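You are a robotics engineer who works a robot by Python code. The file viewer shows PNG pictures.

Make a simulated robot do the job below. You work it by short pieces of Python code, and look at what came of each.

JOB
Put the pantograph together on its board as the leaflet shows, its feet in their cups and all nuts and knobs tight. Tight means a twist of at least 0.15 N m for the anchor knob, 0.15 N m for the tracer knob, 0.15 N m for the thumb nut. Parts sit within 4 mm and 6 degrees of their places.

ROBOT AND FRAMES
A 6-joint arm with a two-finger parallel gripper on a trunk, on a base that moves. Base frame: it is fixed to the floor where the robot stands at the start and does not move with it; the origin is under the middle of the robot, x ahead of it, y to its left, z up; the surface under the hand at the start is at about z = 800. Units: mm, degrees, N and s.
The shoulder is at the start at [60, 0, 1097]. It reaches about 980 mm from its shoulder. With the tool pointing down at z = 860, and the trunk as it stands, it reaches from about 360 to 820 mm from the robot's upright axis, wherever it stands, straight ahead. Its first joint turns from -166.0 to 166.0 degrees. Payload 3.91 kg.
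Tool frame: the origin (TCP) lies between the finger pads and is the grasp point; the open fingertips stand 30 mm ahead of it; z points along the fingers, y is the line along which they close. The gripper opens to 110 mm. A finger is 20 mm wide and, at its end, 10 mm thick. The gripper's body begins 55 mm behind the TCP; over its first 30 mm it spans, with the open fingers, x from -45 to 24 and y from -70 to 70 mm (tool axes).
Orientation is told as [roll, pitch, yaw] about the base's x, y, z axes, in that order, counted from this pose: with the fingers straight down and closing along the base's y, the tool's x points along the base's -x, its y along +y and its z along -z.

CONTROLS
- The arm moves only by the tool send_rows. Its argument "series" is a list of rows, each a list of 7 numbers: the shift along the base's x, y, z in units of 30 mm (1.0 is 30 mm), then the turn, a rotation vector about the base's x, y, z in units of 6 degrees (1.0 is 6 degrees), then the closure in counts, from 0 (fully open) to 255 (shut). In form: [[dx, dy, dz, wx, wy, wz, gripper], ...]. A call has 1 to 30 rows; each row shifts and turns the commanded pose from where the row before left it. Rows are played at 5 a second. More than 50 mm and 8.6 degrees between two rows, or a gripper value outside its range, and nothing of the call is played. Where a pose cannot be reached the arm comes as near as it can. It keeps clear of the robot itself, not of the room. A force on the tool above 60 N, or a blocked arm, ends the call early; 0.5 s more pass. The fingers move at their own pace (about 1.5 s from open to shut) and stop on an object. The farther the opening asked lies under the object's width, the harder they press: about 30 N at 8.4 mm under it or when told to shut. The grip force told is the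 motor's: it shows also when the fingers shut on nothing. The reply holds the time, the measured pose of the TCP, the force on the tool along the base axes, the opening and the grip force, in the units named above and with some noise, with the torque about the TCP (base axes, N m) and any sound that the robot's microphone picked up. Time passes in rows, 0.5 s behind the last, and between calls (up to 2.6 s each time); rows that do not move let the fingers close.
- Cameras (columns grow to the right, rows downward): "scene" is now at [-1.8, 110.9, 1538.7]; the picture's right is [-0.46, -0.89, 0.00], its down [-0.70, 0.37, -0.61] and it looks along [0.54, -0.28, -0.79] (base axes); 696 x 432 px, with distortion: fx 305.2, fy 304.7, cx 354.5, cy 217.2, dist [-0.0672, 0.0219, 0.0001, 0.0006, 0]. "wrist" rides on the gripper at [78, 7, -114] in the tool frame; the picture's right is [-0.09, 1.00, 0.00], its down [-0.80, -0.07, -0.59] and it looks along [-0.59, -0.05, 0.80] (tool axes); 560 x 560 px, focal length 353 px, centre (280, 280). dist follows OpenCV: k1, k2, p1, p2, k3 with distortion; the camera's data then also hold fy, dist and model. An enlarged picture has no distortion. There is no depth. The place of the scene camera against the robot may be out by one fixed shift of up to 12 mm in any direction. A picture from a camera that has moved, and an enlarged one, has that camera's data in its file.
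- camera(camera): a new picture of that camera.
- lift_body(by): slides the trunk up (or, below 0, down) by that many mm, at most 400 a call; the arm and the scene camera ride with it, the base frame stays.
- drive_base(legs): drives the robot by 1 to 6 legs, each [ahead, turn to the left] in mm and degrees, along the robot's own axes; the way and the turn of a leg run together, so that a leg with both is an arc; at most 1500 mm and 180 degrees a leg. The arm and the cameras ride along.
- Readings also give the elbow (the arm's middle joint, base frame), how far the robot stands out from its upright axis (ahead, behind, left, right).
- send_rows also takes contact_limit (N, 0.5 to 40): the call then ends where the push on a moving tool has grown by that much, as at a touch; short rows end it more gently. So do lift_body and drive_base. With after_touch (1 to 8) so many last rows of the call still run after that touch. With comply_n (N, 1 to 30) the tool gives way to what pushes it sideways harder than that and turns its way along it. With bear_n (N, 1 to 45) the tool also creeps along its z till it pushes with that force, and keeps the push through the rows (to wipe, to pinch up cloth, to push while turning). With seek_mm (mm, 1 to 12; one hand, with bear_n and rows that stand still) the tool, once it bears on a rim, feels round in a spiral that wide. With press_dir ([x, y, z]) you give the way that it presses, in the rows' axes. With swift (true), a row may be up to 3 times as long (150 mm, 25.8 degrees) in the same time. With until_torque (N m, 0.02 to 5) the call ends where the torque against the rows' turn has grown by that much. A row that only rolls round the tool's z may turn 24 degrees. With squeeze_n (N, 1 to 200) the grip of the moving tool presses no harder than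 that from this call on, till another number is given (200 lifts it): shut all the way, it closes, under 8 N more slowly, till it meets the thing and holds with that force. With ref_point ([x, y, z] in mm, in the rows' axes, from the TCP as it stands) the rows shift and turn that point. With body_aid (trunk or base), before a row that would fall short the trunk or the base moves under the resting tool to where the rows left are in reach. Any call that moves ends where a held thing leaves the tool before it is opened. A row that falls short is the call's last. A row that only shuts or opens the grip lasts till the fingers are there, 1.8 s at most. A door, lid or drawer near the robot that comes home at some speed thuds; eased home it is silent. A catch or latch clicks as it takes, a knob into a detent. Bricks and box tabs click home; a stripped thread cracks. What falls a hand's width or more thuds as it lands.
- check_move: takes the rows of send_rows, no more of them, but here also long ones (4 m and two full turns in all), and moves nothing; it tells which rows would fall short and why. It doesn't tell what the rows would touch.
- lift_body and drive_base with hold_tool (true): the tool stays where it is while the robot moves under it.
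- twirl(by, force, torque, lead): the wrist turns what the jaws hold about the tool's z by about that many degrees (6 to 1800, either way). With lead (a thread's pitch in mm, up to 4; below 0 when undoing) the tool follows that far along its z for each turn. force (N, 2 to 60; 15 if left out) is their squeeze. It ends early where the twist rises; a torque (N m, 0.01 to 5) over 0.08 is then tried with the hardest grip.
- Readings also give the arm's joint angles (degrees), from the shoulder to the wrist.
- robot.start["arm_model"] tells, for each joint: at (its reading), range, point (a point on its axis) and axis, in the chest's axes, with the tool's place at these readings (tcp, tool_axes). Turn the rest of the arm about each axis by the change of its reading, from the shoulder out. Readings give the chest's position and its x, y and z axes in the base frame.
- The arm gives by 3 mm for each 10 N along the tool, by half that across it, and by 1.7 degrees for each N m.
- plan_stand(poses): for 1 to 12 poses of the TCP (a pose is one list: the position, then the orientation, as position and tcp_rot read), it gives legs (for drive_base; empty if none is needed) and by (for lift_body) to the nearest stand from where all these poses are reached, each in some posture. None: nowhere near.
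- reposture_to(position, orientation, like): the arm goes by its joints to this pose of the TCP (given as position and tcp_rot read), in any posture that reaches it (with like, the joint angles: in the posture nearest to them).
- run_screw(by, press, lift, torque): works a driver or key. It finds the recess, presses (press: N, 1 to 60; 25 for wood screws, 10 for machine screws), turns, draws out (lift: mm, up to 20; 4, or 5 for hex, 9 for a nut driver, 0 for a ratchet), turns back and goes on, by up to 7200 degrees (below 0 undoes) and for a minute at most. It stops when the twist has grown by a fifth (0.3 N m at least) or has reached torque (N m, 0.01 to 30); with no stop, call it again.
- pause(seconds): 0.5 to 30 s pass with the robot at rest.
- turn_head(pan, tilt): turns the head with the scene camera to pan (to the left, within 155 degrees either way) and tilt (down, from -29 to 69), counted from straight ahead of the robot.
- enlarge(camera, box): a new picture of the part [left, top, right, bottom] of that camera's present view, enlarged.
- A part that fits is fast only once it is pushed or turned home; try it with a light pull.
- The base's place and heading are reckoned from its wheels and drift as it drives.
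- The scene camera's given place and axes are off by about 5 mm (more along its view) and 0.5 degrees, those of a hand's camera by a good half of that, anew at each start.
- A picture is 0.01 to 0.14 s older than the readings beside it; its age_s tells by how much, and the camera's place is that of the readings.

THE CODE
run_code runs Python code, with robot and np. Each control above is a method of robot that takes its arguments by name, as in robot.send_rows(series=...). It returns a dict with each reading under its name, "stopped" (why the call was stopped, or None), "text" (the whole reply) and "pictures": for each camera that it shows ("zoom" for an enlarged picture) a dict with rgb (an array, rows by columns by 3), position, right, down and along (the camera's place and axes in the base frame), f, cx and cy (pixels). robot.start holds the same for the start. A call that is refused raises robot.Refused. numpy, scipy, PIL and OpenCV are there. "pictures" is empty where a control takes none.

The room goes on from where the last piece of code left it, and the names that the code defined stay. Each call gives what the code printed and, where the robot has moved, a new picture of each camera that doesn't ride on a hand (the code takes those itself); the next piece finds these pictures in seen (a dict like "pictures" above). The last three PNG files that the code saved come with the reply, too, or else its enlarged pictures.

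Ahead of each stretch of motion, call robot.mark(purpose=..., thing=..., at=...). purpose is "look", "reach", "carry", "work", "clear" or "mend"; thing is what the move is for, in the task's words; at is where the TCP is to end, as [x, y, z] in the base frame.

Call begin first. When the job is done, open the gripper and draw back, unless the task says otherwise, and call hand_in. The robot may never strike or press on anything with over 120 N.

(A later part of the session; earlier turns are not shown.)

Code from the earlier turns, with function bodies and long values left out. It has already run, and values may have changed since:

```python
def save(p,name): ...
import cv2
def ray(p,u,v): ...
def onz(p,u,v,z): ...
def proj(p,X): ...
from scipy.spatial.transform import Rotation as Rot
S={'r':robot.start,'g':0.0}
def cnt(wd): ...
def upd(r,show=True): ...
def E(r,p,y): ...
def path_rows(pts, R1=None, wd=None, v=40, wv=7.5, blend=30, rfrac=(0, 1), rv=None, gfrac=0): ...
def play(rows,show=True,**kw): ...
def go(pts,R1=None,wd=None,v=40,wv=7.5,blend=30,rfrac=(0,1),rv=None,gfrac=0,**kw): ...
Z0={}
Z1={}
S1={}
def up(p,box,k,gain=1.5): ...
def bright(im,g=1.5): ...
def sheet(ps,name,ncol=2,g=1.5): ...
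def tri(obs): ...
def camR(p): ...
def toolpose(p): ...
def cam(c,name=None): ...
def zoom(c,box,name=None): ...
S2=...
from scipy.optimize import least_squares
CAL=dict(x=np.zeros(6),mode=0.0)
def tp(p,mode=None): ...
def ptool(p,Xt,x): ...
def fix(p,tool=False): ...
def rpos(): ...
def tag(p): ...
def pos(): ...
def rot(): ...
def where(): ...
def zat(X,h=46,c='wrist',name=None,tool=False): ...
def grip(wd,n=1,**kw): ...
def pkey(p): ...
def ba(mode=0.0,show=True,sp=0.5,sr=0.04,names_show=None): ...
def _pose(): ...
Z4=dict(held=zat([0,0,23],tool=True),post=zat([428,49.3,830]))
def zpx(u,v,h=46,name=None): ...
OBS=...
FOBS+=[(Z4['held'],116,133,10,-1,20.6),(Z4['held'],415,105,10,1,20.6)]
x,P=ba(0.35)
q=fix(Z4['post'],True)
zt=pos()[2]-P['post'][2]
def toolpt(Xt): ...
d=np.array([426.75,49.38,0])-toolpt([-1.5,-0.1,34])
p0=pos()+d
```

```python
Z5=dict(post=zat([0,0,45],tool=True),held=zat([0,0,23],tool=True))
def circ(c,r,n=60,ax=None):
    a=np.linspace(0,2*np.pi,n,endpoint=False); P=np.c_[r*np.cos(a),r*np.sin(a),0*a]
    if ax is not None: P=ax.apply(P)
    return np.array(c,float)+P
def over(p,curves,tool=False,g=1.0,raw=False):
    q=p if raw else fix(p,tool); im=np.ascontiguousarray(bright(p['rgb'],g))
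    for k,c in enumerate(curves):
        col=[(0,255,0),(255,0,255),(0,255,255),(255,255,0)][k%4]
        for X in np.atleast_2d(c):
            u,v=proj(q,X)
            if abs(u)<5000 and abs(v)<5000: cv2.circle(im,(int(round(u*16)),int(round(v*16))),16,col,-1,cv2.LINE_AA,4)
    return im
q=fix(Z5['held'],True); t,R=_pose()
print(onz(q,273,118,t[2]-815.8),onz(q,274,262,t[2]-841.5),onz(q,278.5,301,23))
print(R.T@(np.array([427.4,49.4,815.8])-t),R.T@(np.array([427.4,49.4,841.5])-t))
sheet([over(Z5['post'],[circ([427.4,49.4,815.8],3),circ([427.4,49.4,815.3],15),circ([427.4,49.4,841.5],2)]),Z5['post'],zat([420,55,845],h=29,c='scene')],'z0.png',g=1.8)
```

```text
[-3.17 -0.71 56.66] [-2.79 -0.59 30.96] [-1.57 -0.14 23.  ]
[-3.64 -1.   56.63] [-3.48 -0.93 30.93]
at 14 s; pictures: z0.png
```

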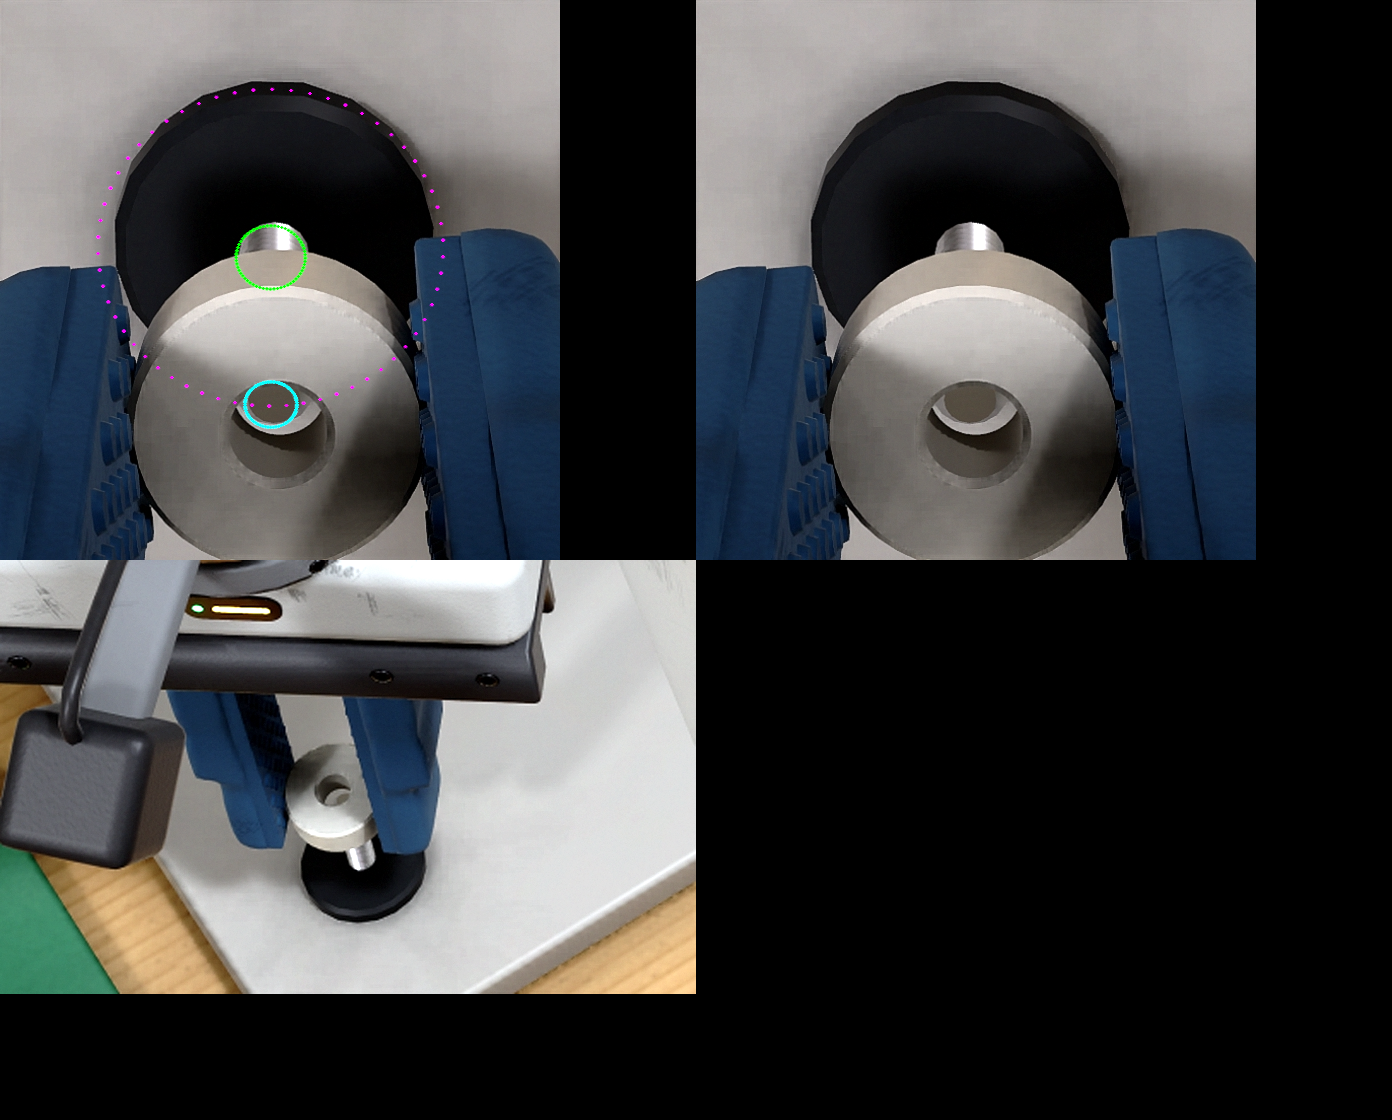

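```python
def rel(steps,g=None,**kw):
    g=S['g'] if g is None else g
    return play([[s[0]/30,s[1]/30,s[2]/30,*(np.array(s[3:6])/6 if len(s)>3 else (0,0,0)),g] for s in steps],**kw)
def upd(r,show=True):
    S['r']=r
    if show: print('t',r['clock'],'pos',r['position'],'rot',r['tcp_rot'],'F',r['wrist_force'],'M',r['moment'],'w',r['width'],'gf',r['grasp_force'],'j',r['joint angles'],'stop',r['stopped'], {k:v for k,v in r.items() if k not in robot.start and k!='pictures' and not k.startswith('stopped') and not k.startswith('joints allow')})
    return r
rel([(0.96,-1.13,0),(0,0,-0.5),(0,0,-1.5),(0,0,-2.5)]+[(0,0,-4)]*4+[(0,0,-2)],contact_limit=4)
where()
sheet([cam('wrist'),zat([0,0,23],tool=True)],'z0.png')
```

```text
t 16.5 pos [427.5, 49.2, 859.1] rot [0.1, 0.4, -30.0] F [-0.7, 0.3, 0.7] M [-0.02, -0.01, -0.01] w 20.0 gf 14.5 j [-7.4, 32.3, 0.0, 133.9, 1.4, 14.0, 36.1] stop stopped in row 8: the force on the tool changed by as much as was asked; the commanded pose now lies on the row's line, as far along as the tool got {}
cam-tool [426.98  49.67 859.24] [  0.21   0.34 -30.08] read [427.5  49.2 859.1]
at 16 s; pictures: scene, z0.png
```

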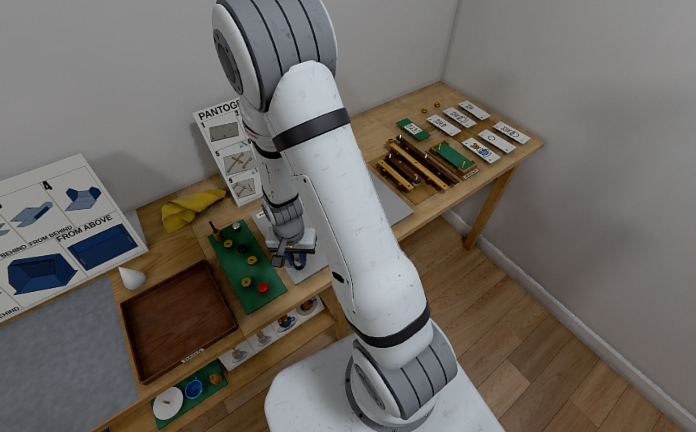

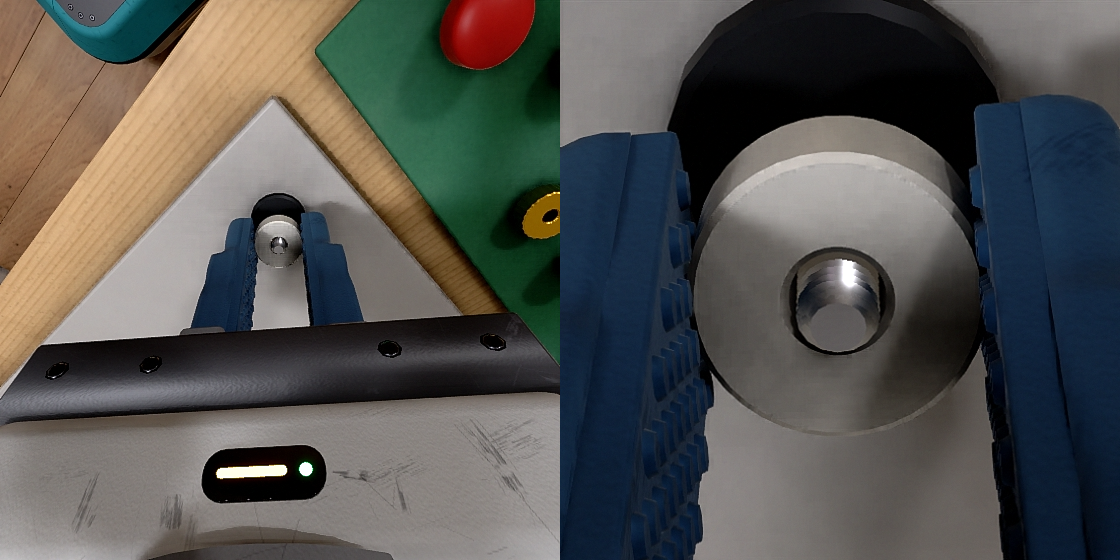

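```python
rel([(-0.3,0.3,-2.5),(0,0,-2.5),(0,0,-2),(0,0,-1.5),(0,0,-1),(0,0,-1),(0,0,-0.7)],contact_limit=8)
where()
sheet([zat([0,0,23],tool=True),zat([420,55,825],h=29,c='scene')],'z0.png')
```

```text
t 18.0 pos [427.0, 49.5, 849.3] rot [0.3, 0.2, -30.0] F [1.7, -1.7, 0.3] M [-0.04, 0.01, 0.01] w 20.0 gf 14.9 j [-7.5, 33.9, 0.0, 133.8, 1.3, 12.4, 36.3] stop None {}
cam-tool [427.45  50.7  849.86] [  0.14   0.16 -30.15] read [427.   49.5 849.3]
at 18 s; pictures: scene, z0.png
```

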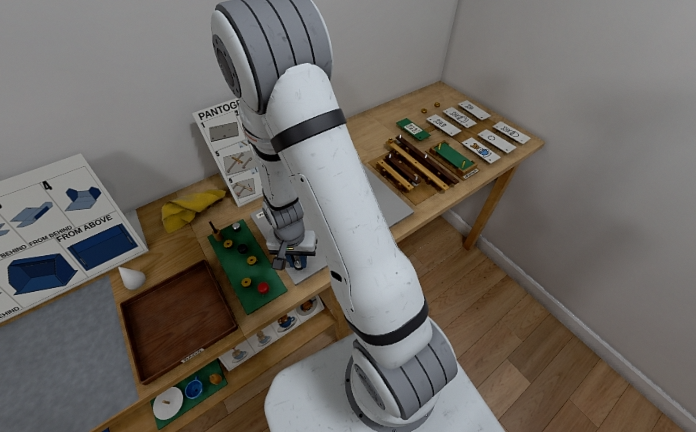

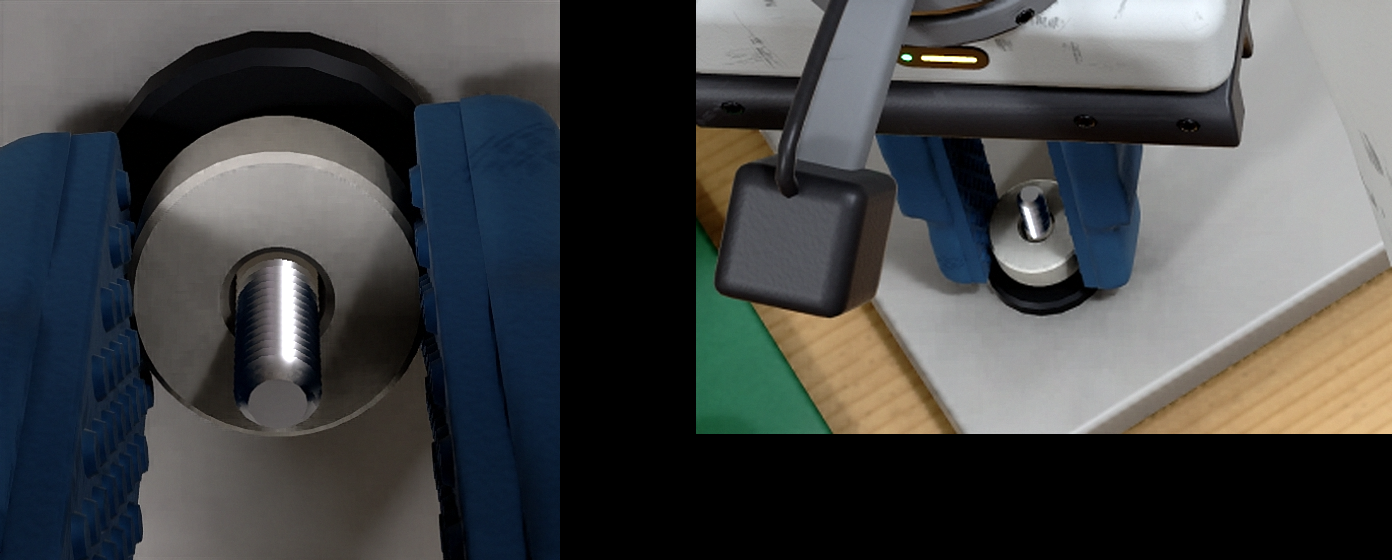

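```python
SOBS=[(P['post'],S1['anchor'],339,175),(P['white'],S1['mat1'],321,323),(P['nutA'],S1['mat1'],276,189),(P['nutB'],S1['mat2'],521,358),(P['steel'],S1['mat2'],386,65),(np.array([452.2,-122,815.5]),S1['redcup'],352,219),(np.array([566.8,-192.5,815.5]),S1['cupB'],None,None)][:6]
def sfix(p,x=None):
    x=CAL['s'] if x is None else x
    Rr=Rot.from_rotvec(x[3:6],degrees=True); q=dict(p); C=camR(p)
    q.update(position=p['position']+x[:3],right=Rr.apply(C[:,0]),down=Rr.apply(C[:,1]),along=Rr.apply(C[:,2])); return q
PAIR=[((Z1['bars'],88,259),(S2['near'],258,137)),((Z1['bars'],318,133),(S2['near'],164,252))]
def scal():
    def f(x):
        r=[x[:3]/10,x[3:]/0.5]
        for X,p,u,v in SOBS: r.append((proj(sfix(p,x),X)-[u,v])*850/p['f']/0.6)
        for a,b in PAIR: r.append(tri([(fix(a[0]),*a[1:]),(sfix(b[0],x),*b[1:])])[1]/0.6)
        return np.concatenate(r)
    s=least_squares(f,np.zeros(6)); CAL['s']=s.x; print(s.x,s.fun)
scal()
for a,b in PAIR: print(tri([(fix(a[0]),*a[1:]),(sfix(b[0]),*b[1:])]))
q=sfix(S2['bars'])
for n,uv,z in [('LD hole',(571,289),836),('LD mid base',(406,162),836),('LD far base',(260,49),836),('LY hole',(513,324),836),('LY mid',(348,192),836),('LY sock',(205,75),836),('SD near',(351,289),836),('SD far',(201,160),836),('SY near',(307,324),836),('SY far',(156,192),836)]:
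    print(n,onz(q,*uv,z))
for n,uv,z in [('book pin1',(490,80),850),('book pin2',(631,178),850),('book c1',(402,123),803),('book c2',(624,292),803)]: print(n,onz(q,*uv,z))
```

```text
[ 6.83 -7.99  2.72 -0.2  -0.1   0.21] [ 0.68 -0.8   0.27 -0.4  -0.2   0.42 -0.34 -0.46  0.37  0.38 -0.09 -0.09 -0.13 -0.19 -0.01  0.17  0.37  0.03  0.13  0.13  0.31  0.31]
(array([ 535.89, -399.88,  850.91]), array([0.08, 0.08]))
(array([ 525.05, -365.2 ,  832.62]), array([0.19, 0.19]))
LD hole [ 476.95 -511.82  836.  ]
LD mid base [ 608.94 -491.91  836.  ]
LD far base [ 741.88 -472.29  836.  ]
LY hole [ 470.1  -465.32  836.  ]
LY mid [ 602.87 -445.24  836.  ]
LY sock [ 735.75 -426.84  836.  ]
SD near [ 534.61 -400.35  836.  ]
SD far [ 667.75 -382.07  836.  ]
SY near [ 523.17 -362.75  836.  ]
SY far [ 655.66 -343.12  836.  ]
book pin1 [ 635.56 -571.62  850.  ]
book pin2 [ 524.22 -590.07  850.  ]
book c1 [ 669.45 -539.74  803.  ]
book c2 [ 482.5  -567.06  803.  ]
at 18 s; pictures: none, as the robot has not moved
```

```python
robot.mark(purpose='clear',thing='white spacer',at=[427,50,900])
grip(34)
p0=pos()
robot.mark(purpose='reach',thing='long dark bar',at=[555,-502,855])
go([[p0[0],p0[1],925],[500,-250,935],[555,-502,920]],E(0,0,8.4),v=42,blend=45)
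where()
w6=cam('wrist','w1.png')
zat([420,57,825],h=29,c='scene',name='z0.png')
```

```text
t 18.8 pos [424.9, 49.7, 849.3] rot [0.2, 0.3, -30.0] F [0.5, 0.0, 0.3] M [-0.02, 0.04, -0.01] w 34.2 gf 0.0 j [-7.6, 33.9, 0.0, 133.9, 1.3, 12.3, 36.4] stop None {'mean force': [0.72, -1.13, 0.27]}
t 22.6 pos [554.7, -502.9, 921.2] rot [0.0, -0.3, 8.6] F [0.0, -0.2, 0.1] M [0.01, 0.01, -0.03] w 34.2 gf 0.1 j [45.6, 59.1, 0.0, 59.5, 0.2, 61.2, -54.3] stop None {}
cam-tool [ 554.45 -502.78  921.29] [-0.08 -0.38  8.58] read [ 554.7 -502.9  921.2]
at 23 s; pictures: scene, w1.png, z0.png
```

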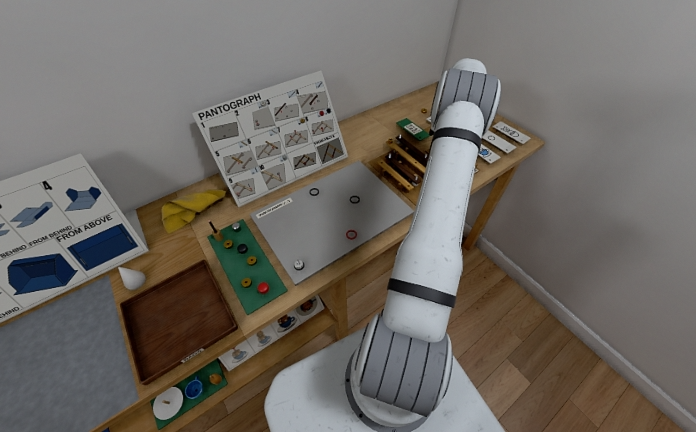

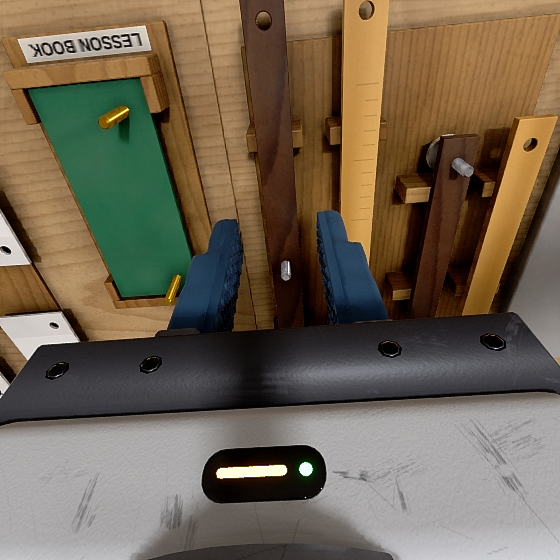

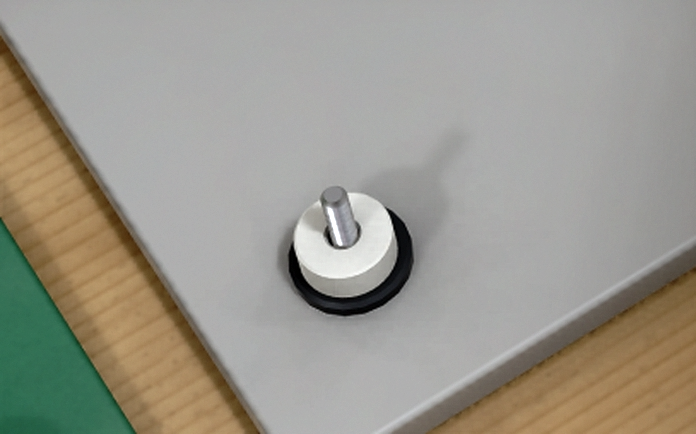

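```python
Z6=dict(ldh=zpx(264,20),ldm=zpx(286,270),lyh=zpx(367,10),sdn=zpx(460,165),syn=zpx(530,145),lug=zpx(300,135,h=60),lug2=zpx(435,285,h=60))
S6=dict(post=zat([420,57,825],h=29,c='scene'),redcup=zat([445,-114,815],h=29,c='scene'),cupB=zat([560,-185,815],h=29,c='scene'),cupC=zat([650,-85,815],h=29,c='scene'))
sheet([Z6[k] for k in('ldh','ldm','lyh','sdn')],'z0.png')
sheet([Z6[k] for k in('syn','lug','lug2')],'z1.png')
sheet(S6.values(),'z2.png')
```

```text
at 23 s; pictures: z0.png, z1.png, z2.png
```

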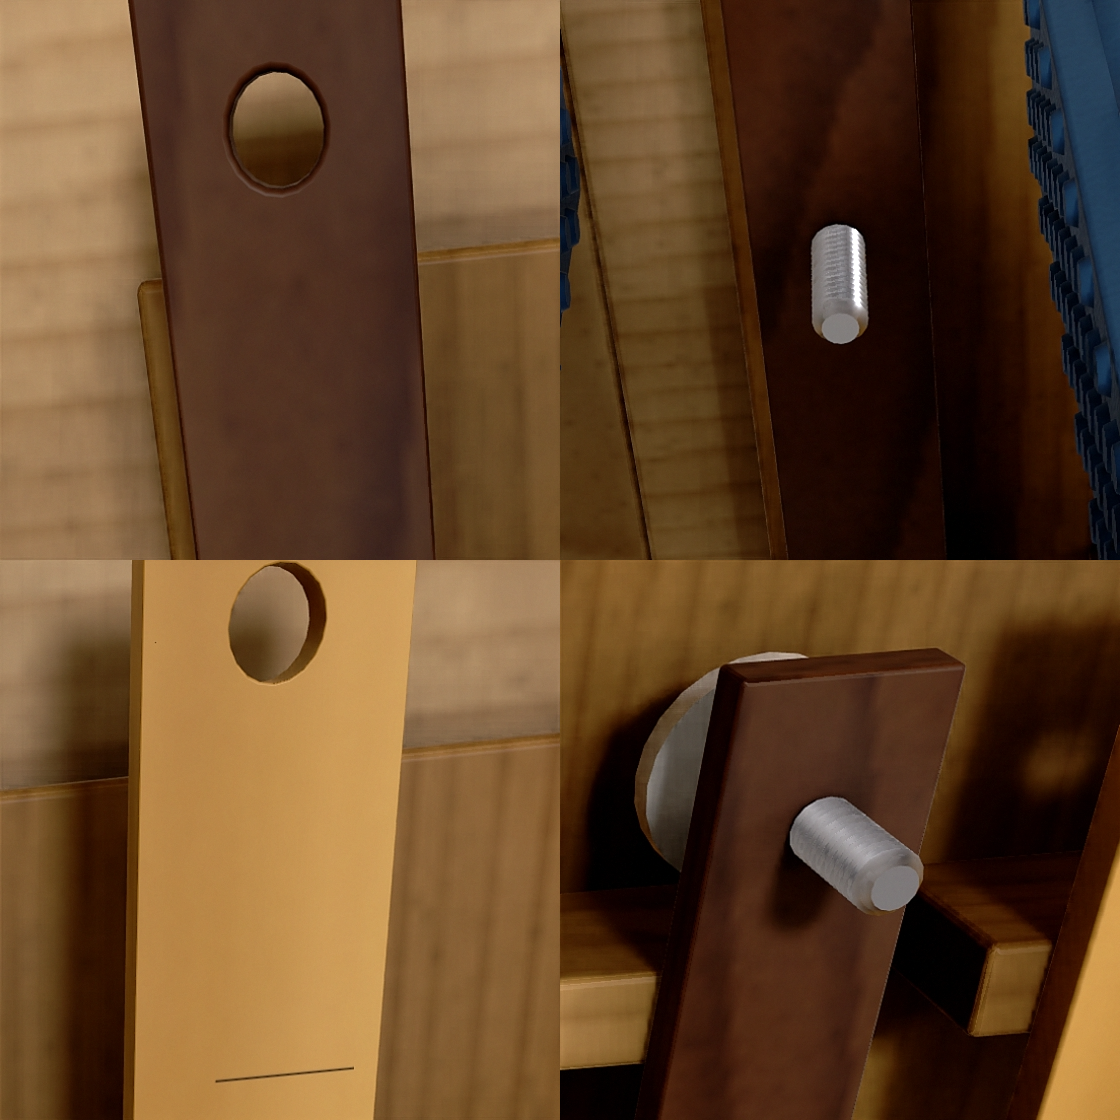

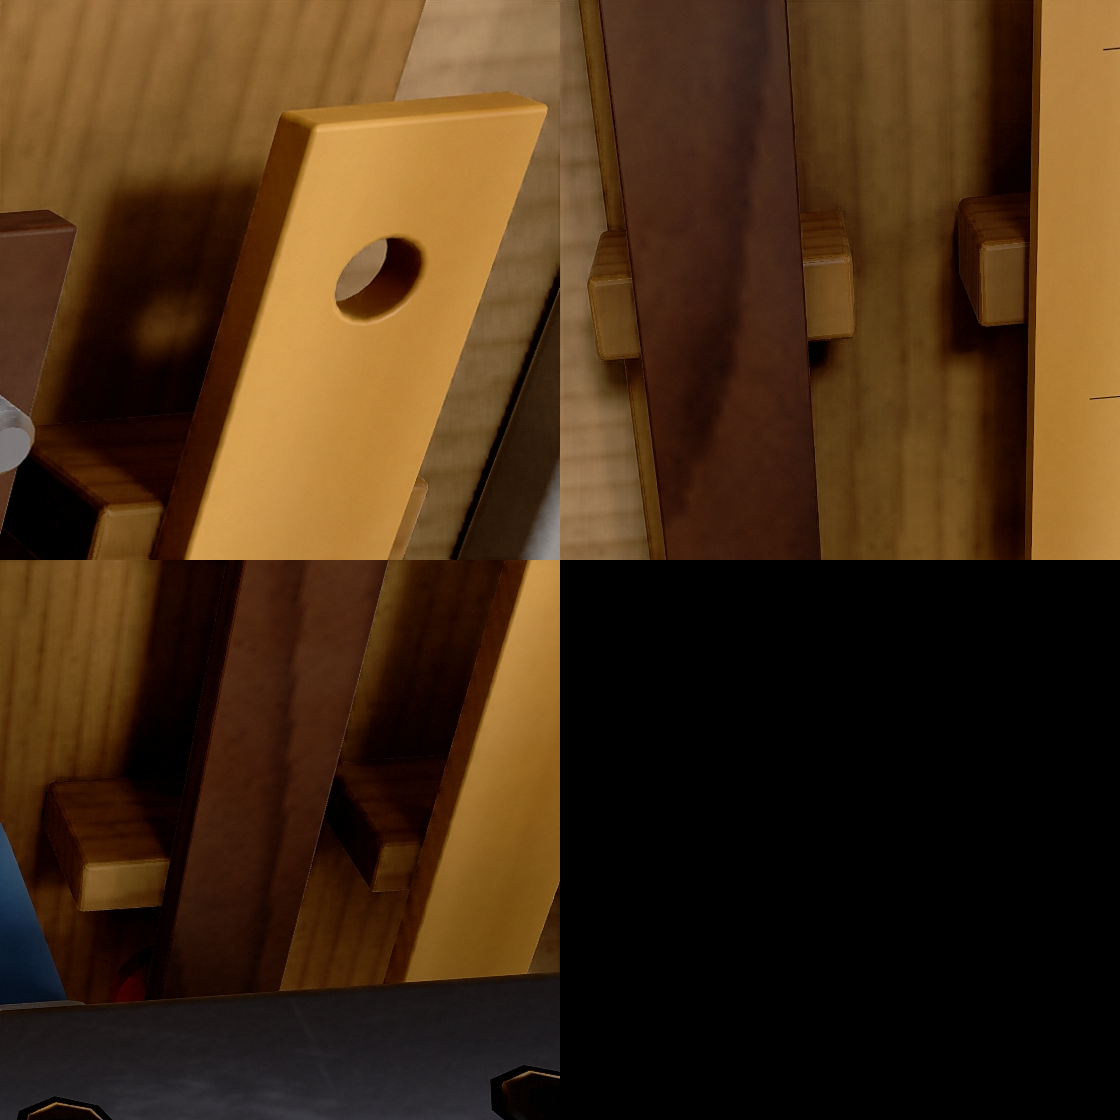

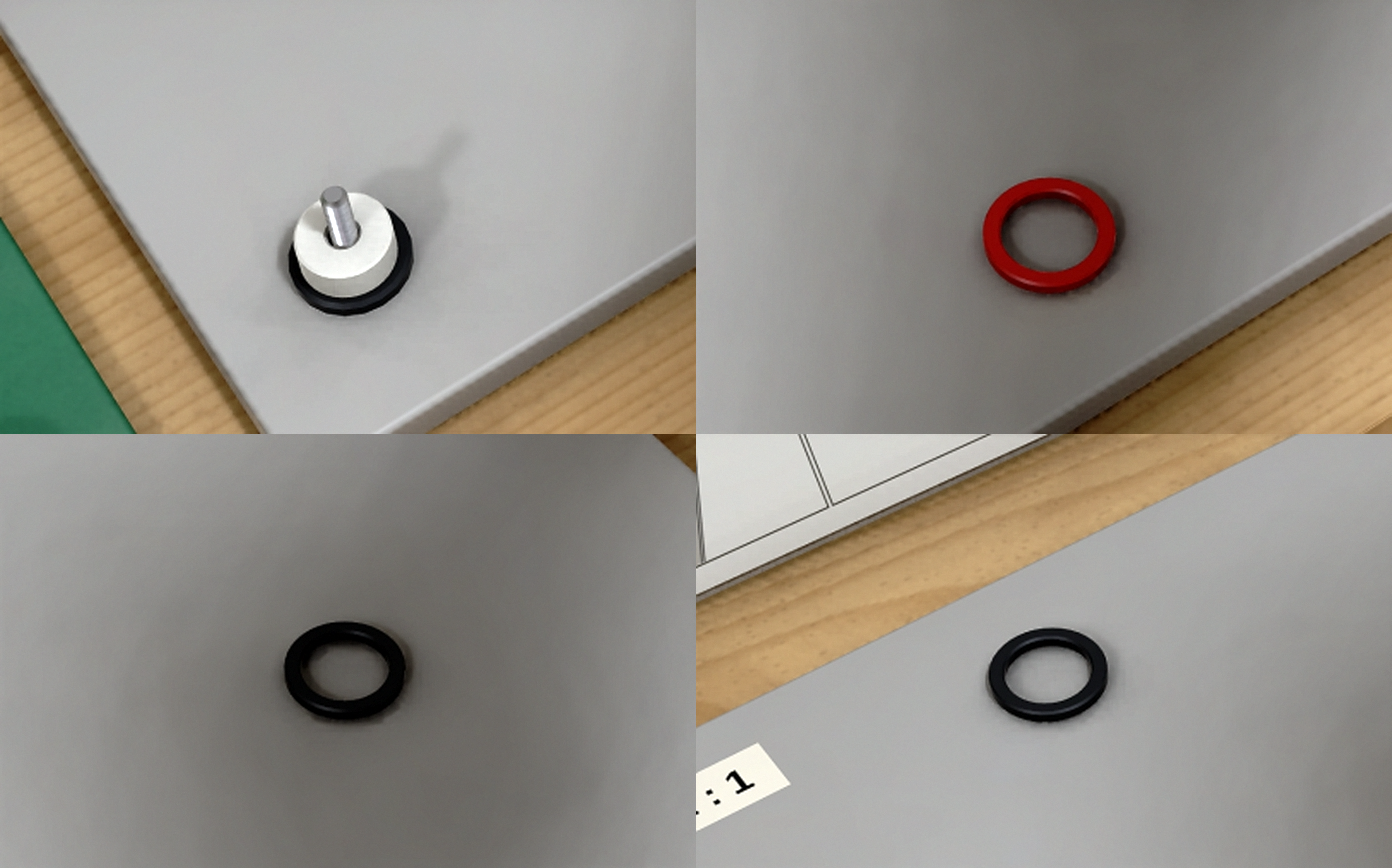

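```python
OBS+=[('sdn',Z1['bars'],88,259),('sdn',Z6['sdn'],335,328),('syn',Z1['bars'],318,133),('syn',Z6['syn'],380,279)]
x,P=ba(0.35,names_show=['sdn','syn','post','postb','redcup']); CAL['x']=x
SOBS=[(P['post'],S1['anchor'],339,175),(P['white'],S1['mat1'],321,323),(P['nutA'],S1['mat1'],276,189),(P['nutB'],S1['mat2'],521,358),(P['steel'],S1['mat2'],386,65),(P['sdn'],S2['near'],258,137),(P['syn'],S2['near'],164,252),(P['post'],S6['post'],333.5,194)]
PAIR=[((Z1['redcup'],284,281),(S6['redcup'],353,232)),((Z1['cupB'],279,287.5),(S6['cupB'],345,233.5)),((Z1['cupC'],281.5,290),(S6['cupC'],352,238)),((Z6['ldh'],278,129),(S2['bars'],571,289)),((Z6['ldm'],280.5,328),(S2['bars'],408.5,143)),((Z6['lyh'],278,64),(S2['near'],592,251.5))]
scal()
for a,b in PAIR: print(tri([(fix(a[0]),*a[1:]),(sfix(b[0]),*b[1:])]))
zb=834
q=fix(Z6['ldh']); print('hole',onz(q,278,129,zb),'dia',np.linalg.norm(onz(q,232,129,zb-2)-onz(q,325,129,zb-2)),'edges',onz(q,145,129,zb),onz(q,411,129,zb))
q=fix(Z6['ldm']); print('mid base',onz(q,278.5,247,zb),'top',onz(q,280.5,328,zb+16),'edges',onz(q,191,250,zb),onz(q,367,250,zb))
q=fix(Z6['lug']); print('block',onz(q,270,260,zb-5),onz(q,272,338,zb-5))
q=fix(Z6['sdn']); print('sd',onz(q,262,272,zb),onz(q,185,123,zb),onz(q,405,107,zb))
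q=fix(Z6['syn']); print('sy',onz(q,312,127,zb),onz(q,548,104,zb),onz(q,283,111,zb-5))
q=fix(Z6['lug2']); print('sd edges',onz(q,205,200,zb),onz(q,337,200,zb),'sy edge',onz(q,456,200,zb),'block',onz(q,120,302,zb-5),onz(q,120,350,zb-5))
```

```text
mode 0.35 cost 23.1 dof 38 cal [ 1.2   0.49  0.32  0.13  0.04  0.34  0.72 -0.25 -0.01] sd [0.44 0.33 0.67 0.13 0.1  0.06]
   post [427.43  49.38 841.45] [0.39 0.42 0.89] res [ 0.3 -0.3 -0.2 -0.4  0.2  0.5]
   postb [427.1   49.4  815.75] [0.41 0.44 0.94] res [ 0.4 -0.6  0.5  0.9 -0.7 -0. ]
   redcup [ 451.47 -122.02  813.84] [0.42 0.6  1.01] res [-0.3 -0.8  0.7  0.5]
   sdn [ 535.43 -401.81  848.93] [0.53 0.62 1.01] res [ 0.1  0.3 -0.  -0.2]
   syn [ 523.28 -364.69  833.09] [0.5  0.67 0.96] res [-0.1 -0.6  0.   0.4]
[[ 0.72 -0.26 -0.1  -0.01 -0.02  0.01]
 [-0.7  -0.03 -0.02  0.01  0.02 -0.02]
 [-0.43  0.13 -0.2   0.01  0.   -0.01]
 [-0.3  -0.05 -0.24 -0.    0.   -0.  ]
 [ 0.41  0.18  0.49 -0.   -0.    0.03]
 [ 0.31  0.04  0.07  0.   -0.   -0.01]]
[ 6.1  -5.97  1.92 -0.24 -0.16  0.03] [ 0.61 -0.6   0.19 -0.49 -0.31  0.06 -0.15 -0.88  0.62  0.27  0.07 -0.09 -0.09 -0.12 -0.21  0.58  0.69  0.19 -0.69  0.38 -0.11  0.03  0.16  0.16
  0.22  0.22  0.28  0.28  0.34  0.34  0.21  0.21  0.19  0.19]
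(array([ 452.28, -122.05,  814.32]), array([0.1, 0.1]))
(array([ 567.24, -193.17,  813.63]), array([0.13, 0.13]))
(array([656.55, -92.36, 814.26]), array([0.17, 0.17]))
(array([ 476.35, -513.94,  833.86]), array([0.2, 0.2]))
(array([ 611.36, -494.75,  847.04]), array([0.13, 0.13]))
(array([ 469.68, -467.61,  833.56]), array([0.12, 0.12]))
hole [ 476.19 -514.07  834.  ] dia 7.061037174952702 edges [ 476.77 -524.04  834.  ] [ 475.61 -504.08  834.  ]
mid base [ 609.8  -494.85  834.  ] top [ 609.35 -494.93  850.  ] edges [ 610.76 -504.66  834.  ] [ 609.65 -484.86  834.  ]
block [ 523.86 -493.92  829.  ] [ 532.8  -492.89  829.  ]
sd [ 535.19 -402.23  834.  ] [ 522.45 -413.92  834.  ] [ 519.97 -394.72  834.  ]
sy [ 510.49 -377.57  834.  ] [ 507.51 -357.99  834.  ] [ 510.25 -377.53  829.  ]
sd edges [ 607.38 -402.82  834.  ] [ 606.29 -383.27  834.  ] sy edge [ 605.3  -365.64  834.  ] block [ 630.85 -407.94  829.  ] [ 640.64 -405.34  829.  ]
at 23 s; pictures: none, as the robot has not moved
```

```python
robot.mark(purpose='reach',thing='long dark bar',at=[548.5,-503.7,853.5])
go([[548.5,-503.5,885],[548.5,-503.5,854]],E(0,-0.15,8.2),v=14,blend=15,contact_limit=6)
where()
Z7=dict(h=zat([476.2,-514.1,833.5]),m=zat([610,-494.85,838]),c=zat([0,0,22],tool=True,h=60))
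sheet(list(Z7.values())+[cam('wrist')],'z0.png')
```

```text
t 25.8 pos [549.3, -503.9, 851.4] rot [0.0, 0.1, 7.9] F [0.3, -0.8, -1.1] M [0.01, -0.02, 0.01] w 34.2 gf 0.1 j [45.8, 64.3, 0.0, 60.6, 0.0, 55.2, -53.9] stop None {}
cam-tool [ 548.68 -502.66  850.83] [ 0.07 -0.1   8.1 ] read [ 549.3 -503.9  851.4]
at 26 s; pictures: scene, z0.png
```

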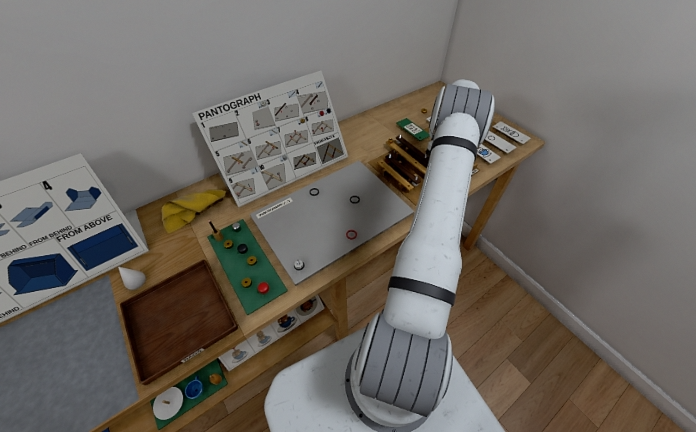

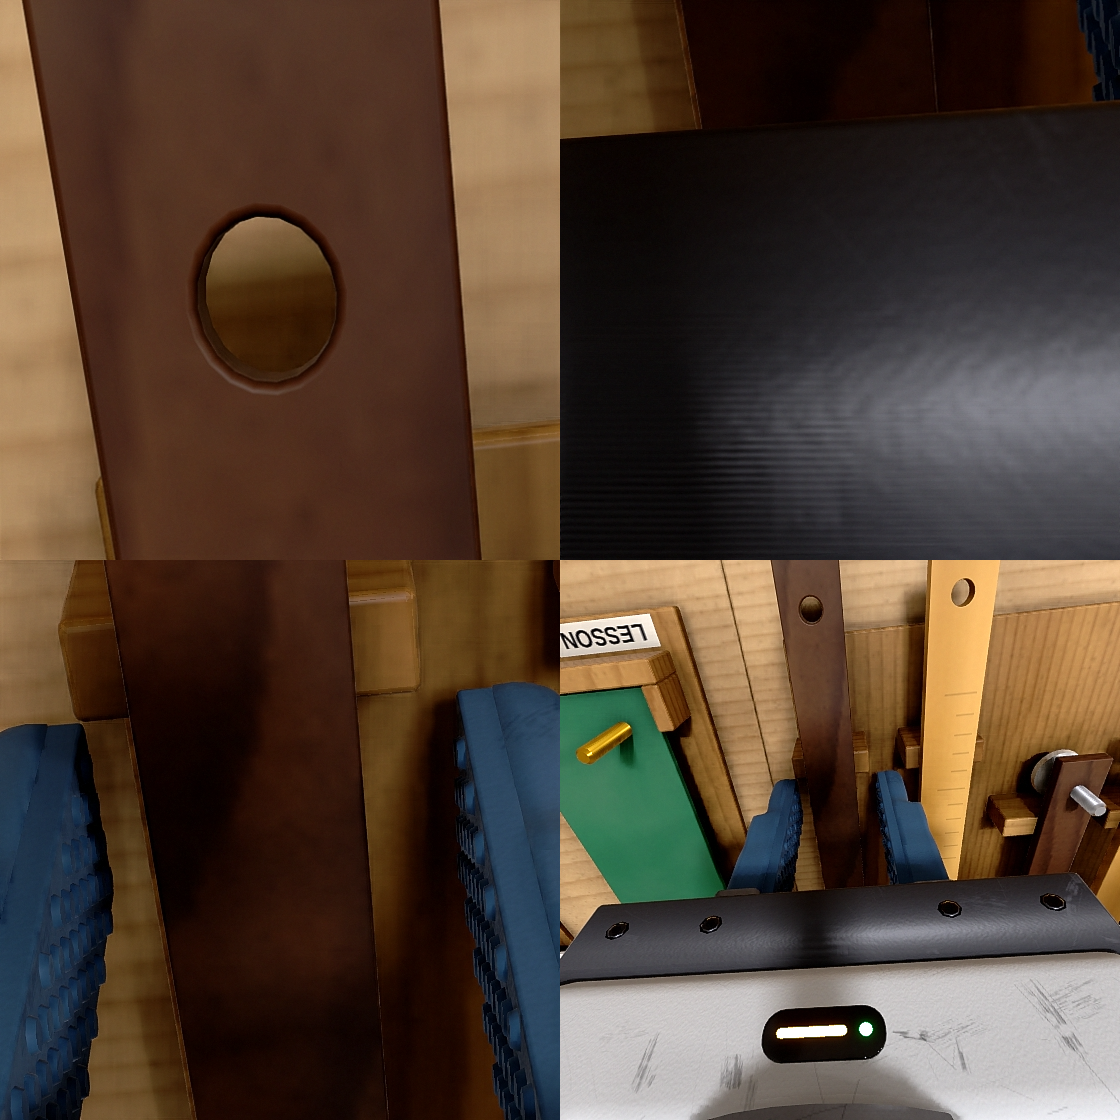

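```python
Z7['sdn']=zat(P['sdn']); Z7['lyh']=zat([469.7,-467.6,833.5])
sheet([Z7['sdn'],Z7['lyh']],'z0.png')
def barline(pts):
    pts=np.array(pts); k,c=np.polyfit(pts[:,0],pts[:,1],1); return np.degrees(np.arctan(k)),c
for zt in (16,17.3,18.5):
    q=fix(Z7['h'],True); h=onz(q,268,299,zt); a=onz(q,72,299,zt); b=onz(q,463,299,zt)
    q=fix(Z7['m'],True); c=onz(q,139,100,zt); d=onz(q,377,100,zt)
    print(zt,h,a,b,c,d,barline([(a+b)/2,(c+d)/2]),b[1]-a[1],d[1]-c[1])
```

```text
16 [72.71 -1.74 16.  ] [ 73.62 -11.62  16.  ] [71.81  8.09 16.  ] [-42.41 -10.99  16.  ] [-44.28   8.53  16.  ] (np.float64(-0.2631973423536896), np.float64(-1.4302006379006562)) 19.701609266152893 19.52752771331075
17.3 [72.65 -1.83 17.3 ] [ 73.56 -11.8   17.3 ] [71.73  8.09 17.3 ] [-43.63 -11.18  17.3 ] [-45.52   8.55  17.3 ] (np.float64(-0.2631973423536898), np.float64(-1.521268077274495)) 19.89910765204644 19.723281022178572
18.5 [72.59 -1.92 18.5 ] [ 73.51 -11.98  18.5 ] [71.66  8.1  18.5 ] [-44.76 -11.35  18.5 ] [-46.66   8.56  18.5 ] (np.float64(-0.2631973423536906), np.float64(-1.6053303290041918)) 20.081413854409714 19.903976384210402
at 26 s; pictures: z0.png
```

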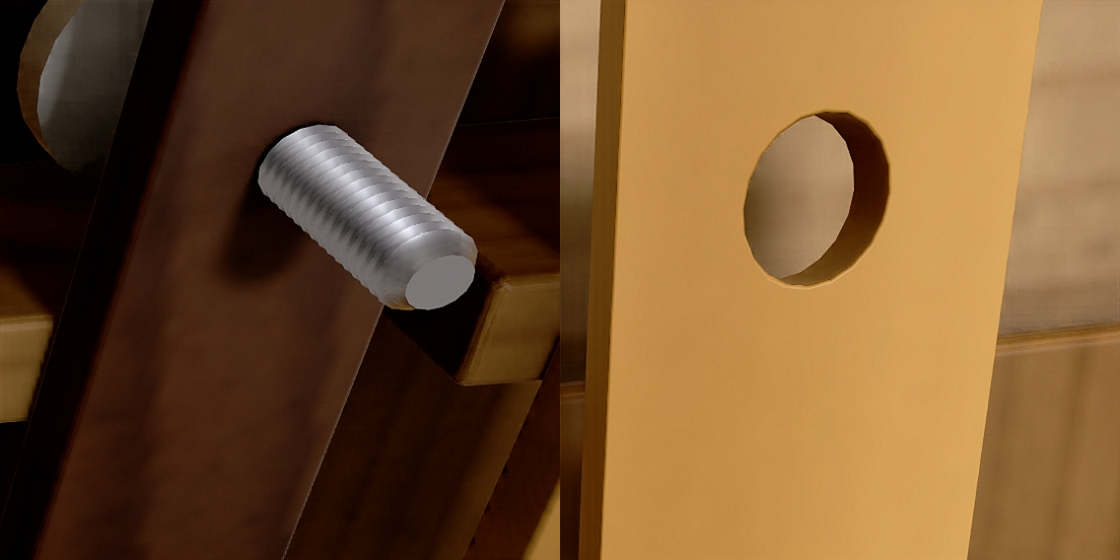

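```python
OBS+=[('sdn',Z7['sdn'],440,282),('lyh',Z7['lyh'],257,199),('lyh',Z6['lyh'],278,64),('ldh',Z6['ldh'],278,129),('ldh',Z7['h'],268,299)]
x,P=ba(0.35,names_show=['sdn','syn','post','lyh','ldh']); CAL['x']=x
print('leaflet corners',onz(sfix(seen['scene']),346,157,803),onz(sfix(seen['scene']),240,207,803))
robot.mark(purpose='reach',thing='long dark bar',at=[548.7,-503.7,851])
play([[0.15/30,-1.0/30,0,0,0,0,cnt(26)],[0,0,0,0,0,0,255]],squeeze_n=200)
Z8=dict(h=zat([72.6,0,18],tool=True),m=zat([-40,0,18],tool=True))
robot.mark(purpose='carry',thing='long dark bar',at=[489.2,11.2,849])
p0=where()
go([[p0[0],p0[1],890]],v=15)
Z9=dict(h=zat([72.6,0,18],tool=True),m=zat([-40,0,18],tool=True))
sheet([Z8['h'],Z9['h'],Z8['m'],Z9['m']],'z0.png')
```

```text
mode 0.35 cost 24.4 dof 42 cal [ 1.26  0.5   0.34  0.11  0.04  0.33  0.72 -0.24 -0.01] sd [0.42 0.31 0.67 0.12 0.1  0.05]
   ldh [ 476.7  -514.29  835.53] [0.45 0.42 3.47] res [-0.1 -0.1  0.1  0. ]
   lyh [ 470.08 -467.45  830.99] [0.42 0.66 2.39] res [ 0.1 -0.2 -0.2  0.3]
   post [427.47  49.37 841.45] [0.37 0.4  0.89] res [ 0.3 -0.3 -0.2 -0.4  0.2  0.5]
   sdn [ 535.64 -402.02  848.72] [0.45 0.54 0.89] res [ 0.1  0.3  0.1 -0.4 -0.1  0.2]
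   syn [ 523.5  -364.89  832.85] [0.42 0.6  0.87] res [-0.1 -0.6  0.   0.4]
[[ 0.68 -0.26 -0.12 -0.01 -0.02  0.01]
 [-0.7  -0.01 -0.02  0.01  0.02 -0.02]
 [-0.42  0.13 -0.21  0.01  0.   -0.01]
 [-0.29 -0.05 -0.24 -0.    0.   -0.  ]
 [ 0.44  0.17  0.5  -0.   -0.    0.02]
 [ 0.5  -0.24 -0.01 -0.   -0.01 -0.  ]
 [-0.22  0.26  0.09  0.    0.   -0.01]]
leaflet corners [ 770.93 -264.4   803.  ] [715.69 139.74 803.  ]
t 26.5 pos [549.0, -504.3, 851.0] rot [0.0, 0.1, 7.9] F [-0.4, -1.0, 0.3] M [-0.02, -0.05, 0.0] w 18.6 gf 30.3 j [45.9, 64.4, 0.0, 60.2, 0.0, 55.5, -53.9] stop None {}
cam-tool [ 549.17 -503.76  851.47] [0.06 0.06 8.  ] read [ 549.  -504.3  851. ]
t 27.6 pos [549.4, -503.8, 891.2] rot [0.0, 0.2, 8.0] F [-0.3, -0.1, 0.2] M [-0.04, 0.02, 0.01] w 18.6 gf 30.3 j [45.8, 61.0, 0.0, 60.6, -0.1, 58.5, -53.8] stop None {}
at 28 s; pictures: scene, z0.png
```

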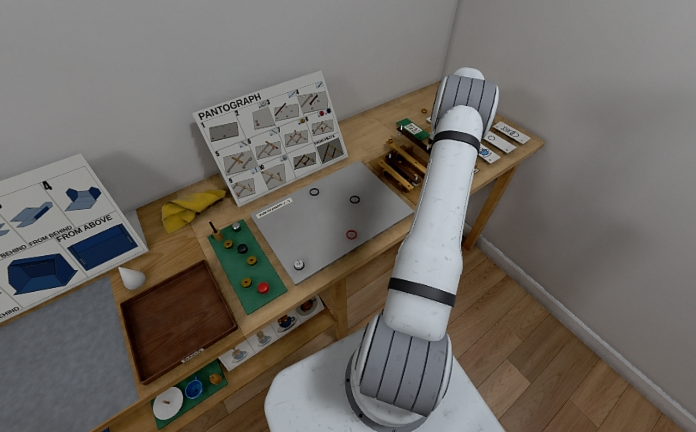

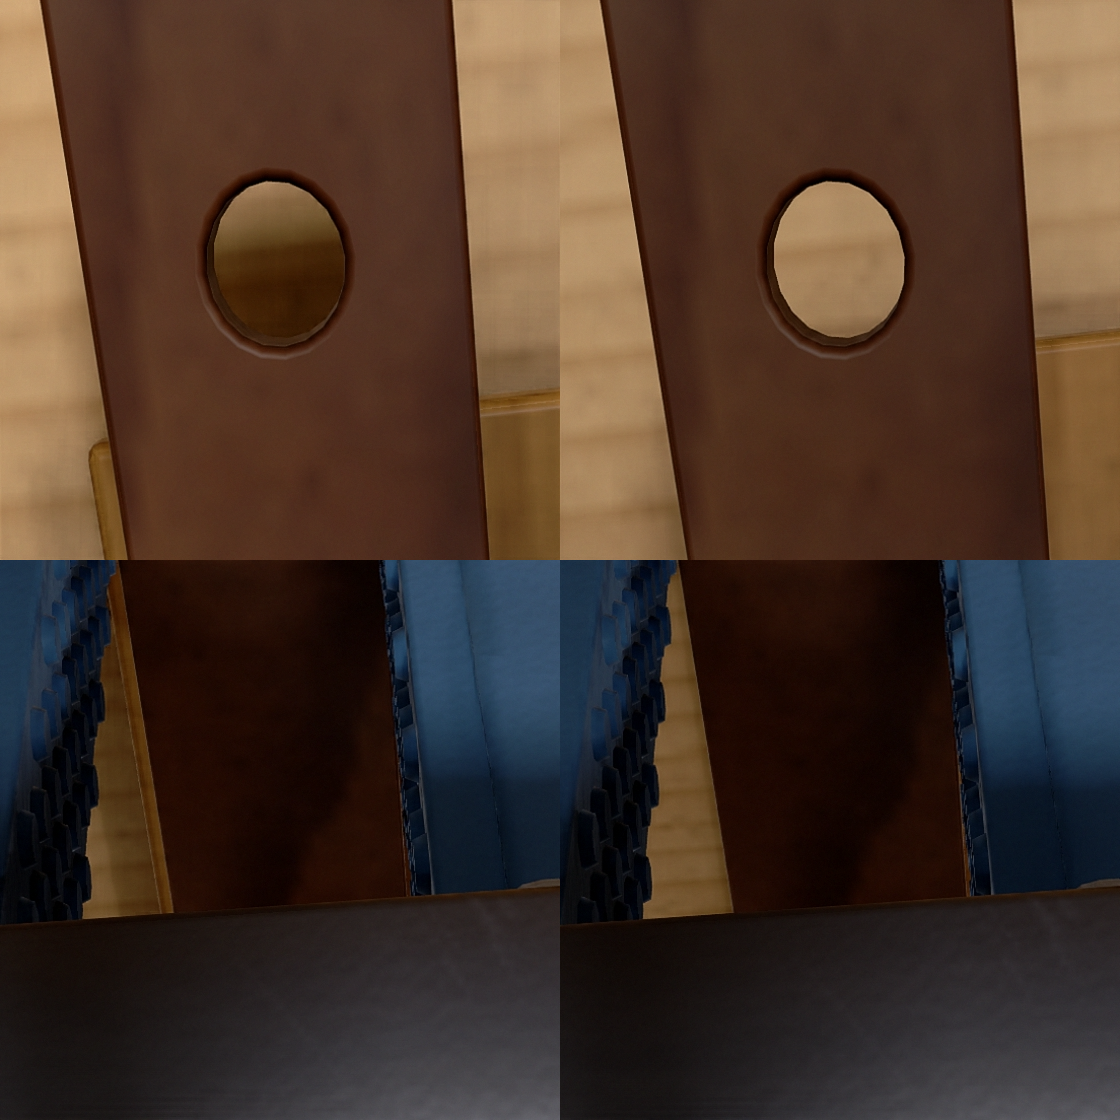

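```python
zt=18.2
q=fix(Z9['h'],True); h=onz(q,277,264,zt); a=onz(q,84,264,zt); b=onz(q,471,264,zt)
q=fix(Z9['m'],True); c=onz(q,168,300,zt); d=onz(q,407,300,zt)
print(h,barline([(a+b)/2,(c+d)/2]),b[1]-a[1],d[1]-c[1]); HOLE=h
A=np.array([427.4,49.4]); C=np.array([656.7,-92.4]); u=(C-A)/np.linalg.norm(C-A); yaw=np.degrees(np.arctan2(u[1],u[0])); T=A+u*h[0]; print(yaw,T)
p0=pos()
go([[p0[0]-3,p0[1]+3,915],[490,-250,915],[T[0],T[1],900],[T[0],T[1],874]],E(0,0.06,yaw),v=38,blend=30,rfrac=(0.05,0.85))
where()
Z10=dict(h=zat(HOLE,tool=True))
sheet([cam('wrist'),over(Z10['h'],[circ([*A,841.5],2)])],'z0.png')
def zs(X,h=29,name=None):
    p=cam('scene'); u,v=proj(sfix(p),X); return zoom('scene',[u-h,v-h*432/696,u+h,v+h*432/696],name)
S10=[zs([*A,835]),zs([*C,830])]; sheet(S10,'z1.png')
```

```text
[73.17 -0.1  18.2 ] (np.float64(-0.184353402353526), np.float64(0.1644022721312737)) 19.75420329934345 19.76023657317276
-31.73280567334236 [489.63  10.92]
t 31.5 pos [488.2, 10.9, 873.2] rot [-0.2, 0.0, -31.4] F [0.0, -0.1, -0.1] M [0.01, -0.01, 0.0] w 18.6 gf 29.8 j [-1.6, 34.1, 0.0, 123.9, -0.5, 22.3, 33.5] stop None {}
cam-tool [487.93  11.5  874.04] [ -0.4    0.04 -31.49] read [488.2  10.9 873.2]
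at 31 s; pictures: scene, z0.png, z1.png
```

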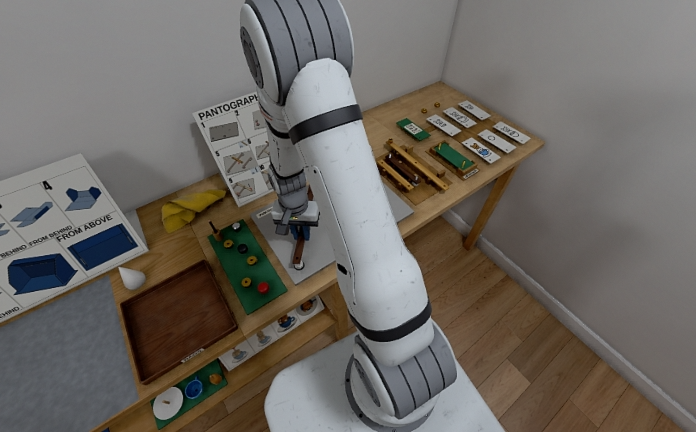

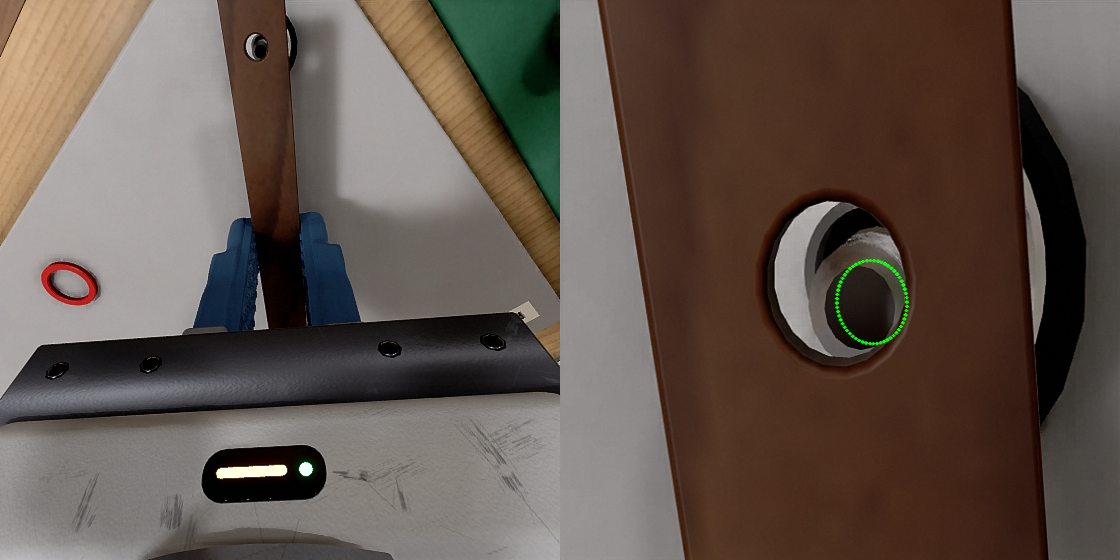

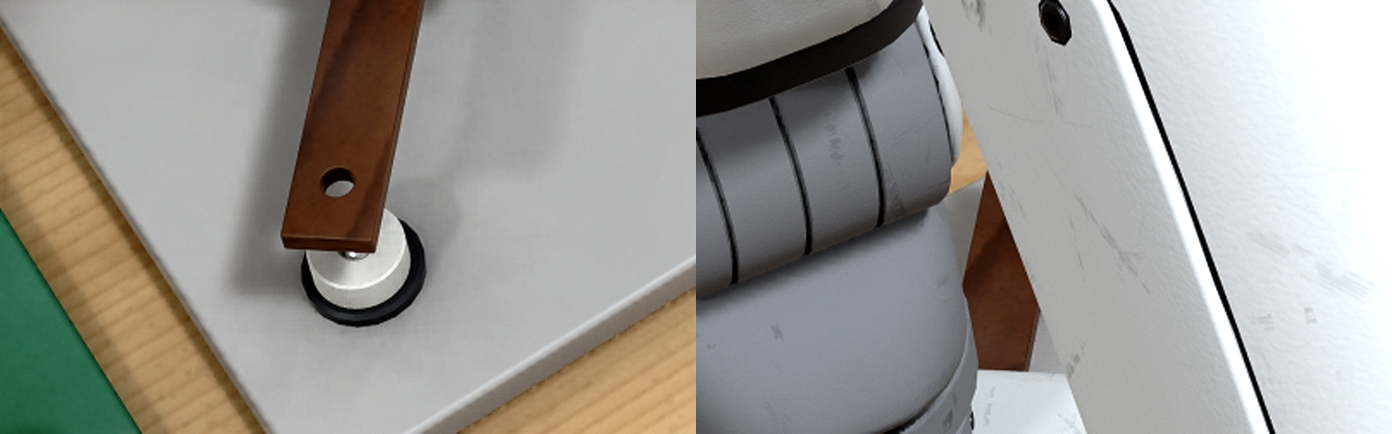

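```python
Z10['rc']=zat([452.2,-122.05,814.3])
q=fix(Z10['h']); pm=onz(q,300,307,841.4); print('post seen',pm,'hole',toolpt([HOLE[0],HOLE[1],23.2]),'foot',toolpt([HOLE[0]-270,0.3,38]))
e=pm-[*A,841.4]
sheet([over(Z10['rc'],[circ(np.array([452.2,-122.05,814.3])+e,12),circ(np.array([452.2,-122.05,814.3])+e,16)])],'z0.png',ncol=1)
```

```text
post seen [427.2   48.72 841.4 ] hole [425.39  49.5  850.89] foot [655.78 -91.25 835.9 ]
at 31 s; pictures: z0.png
```

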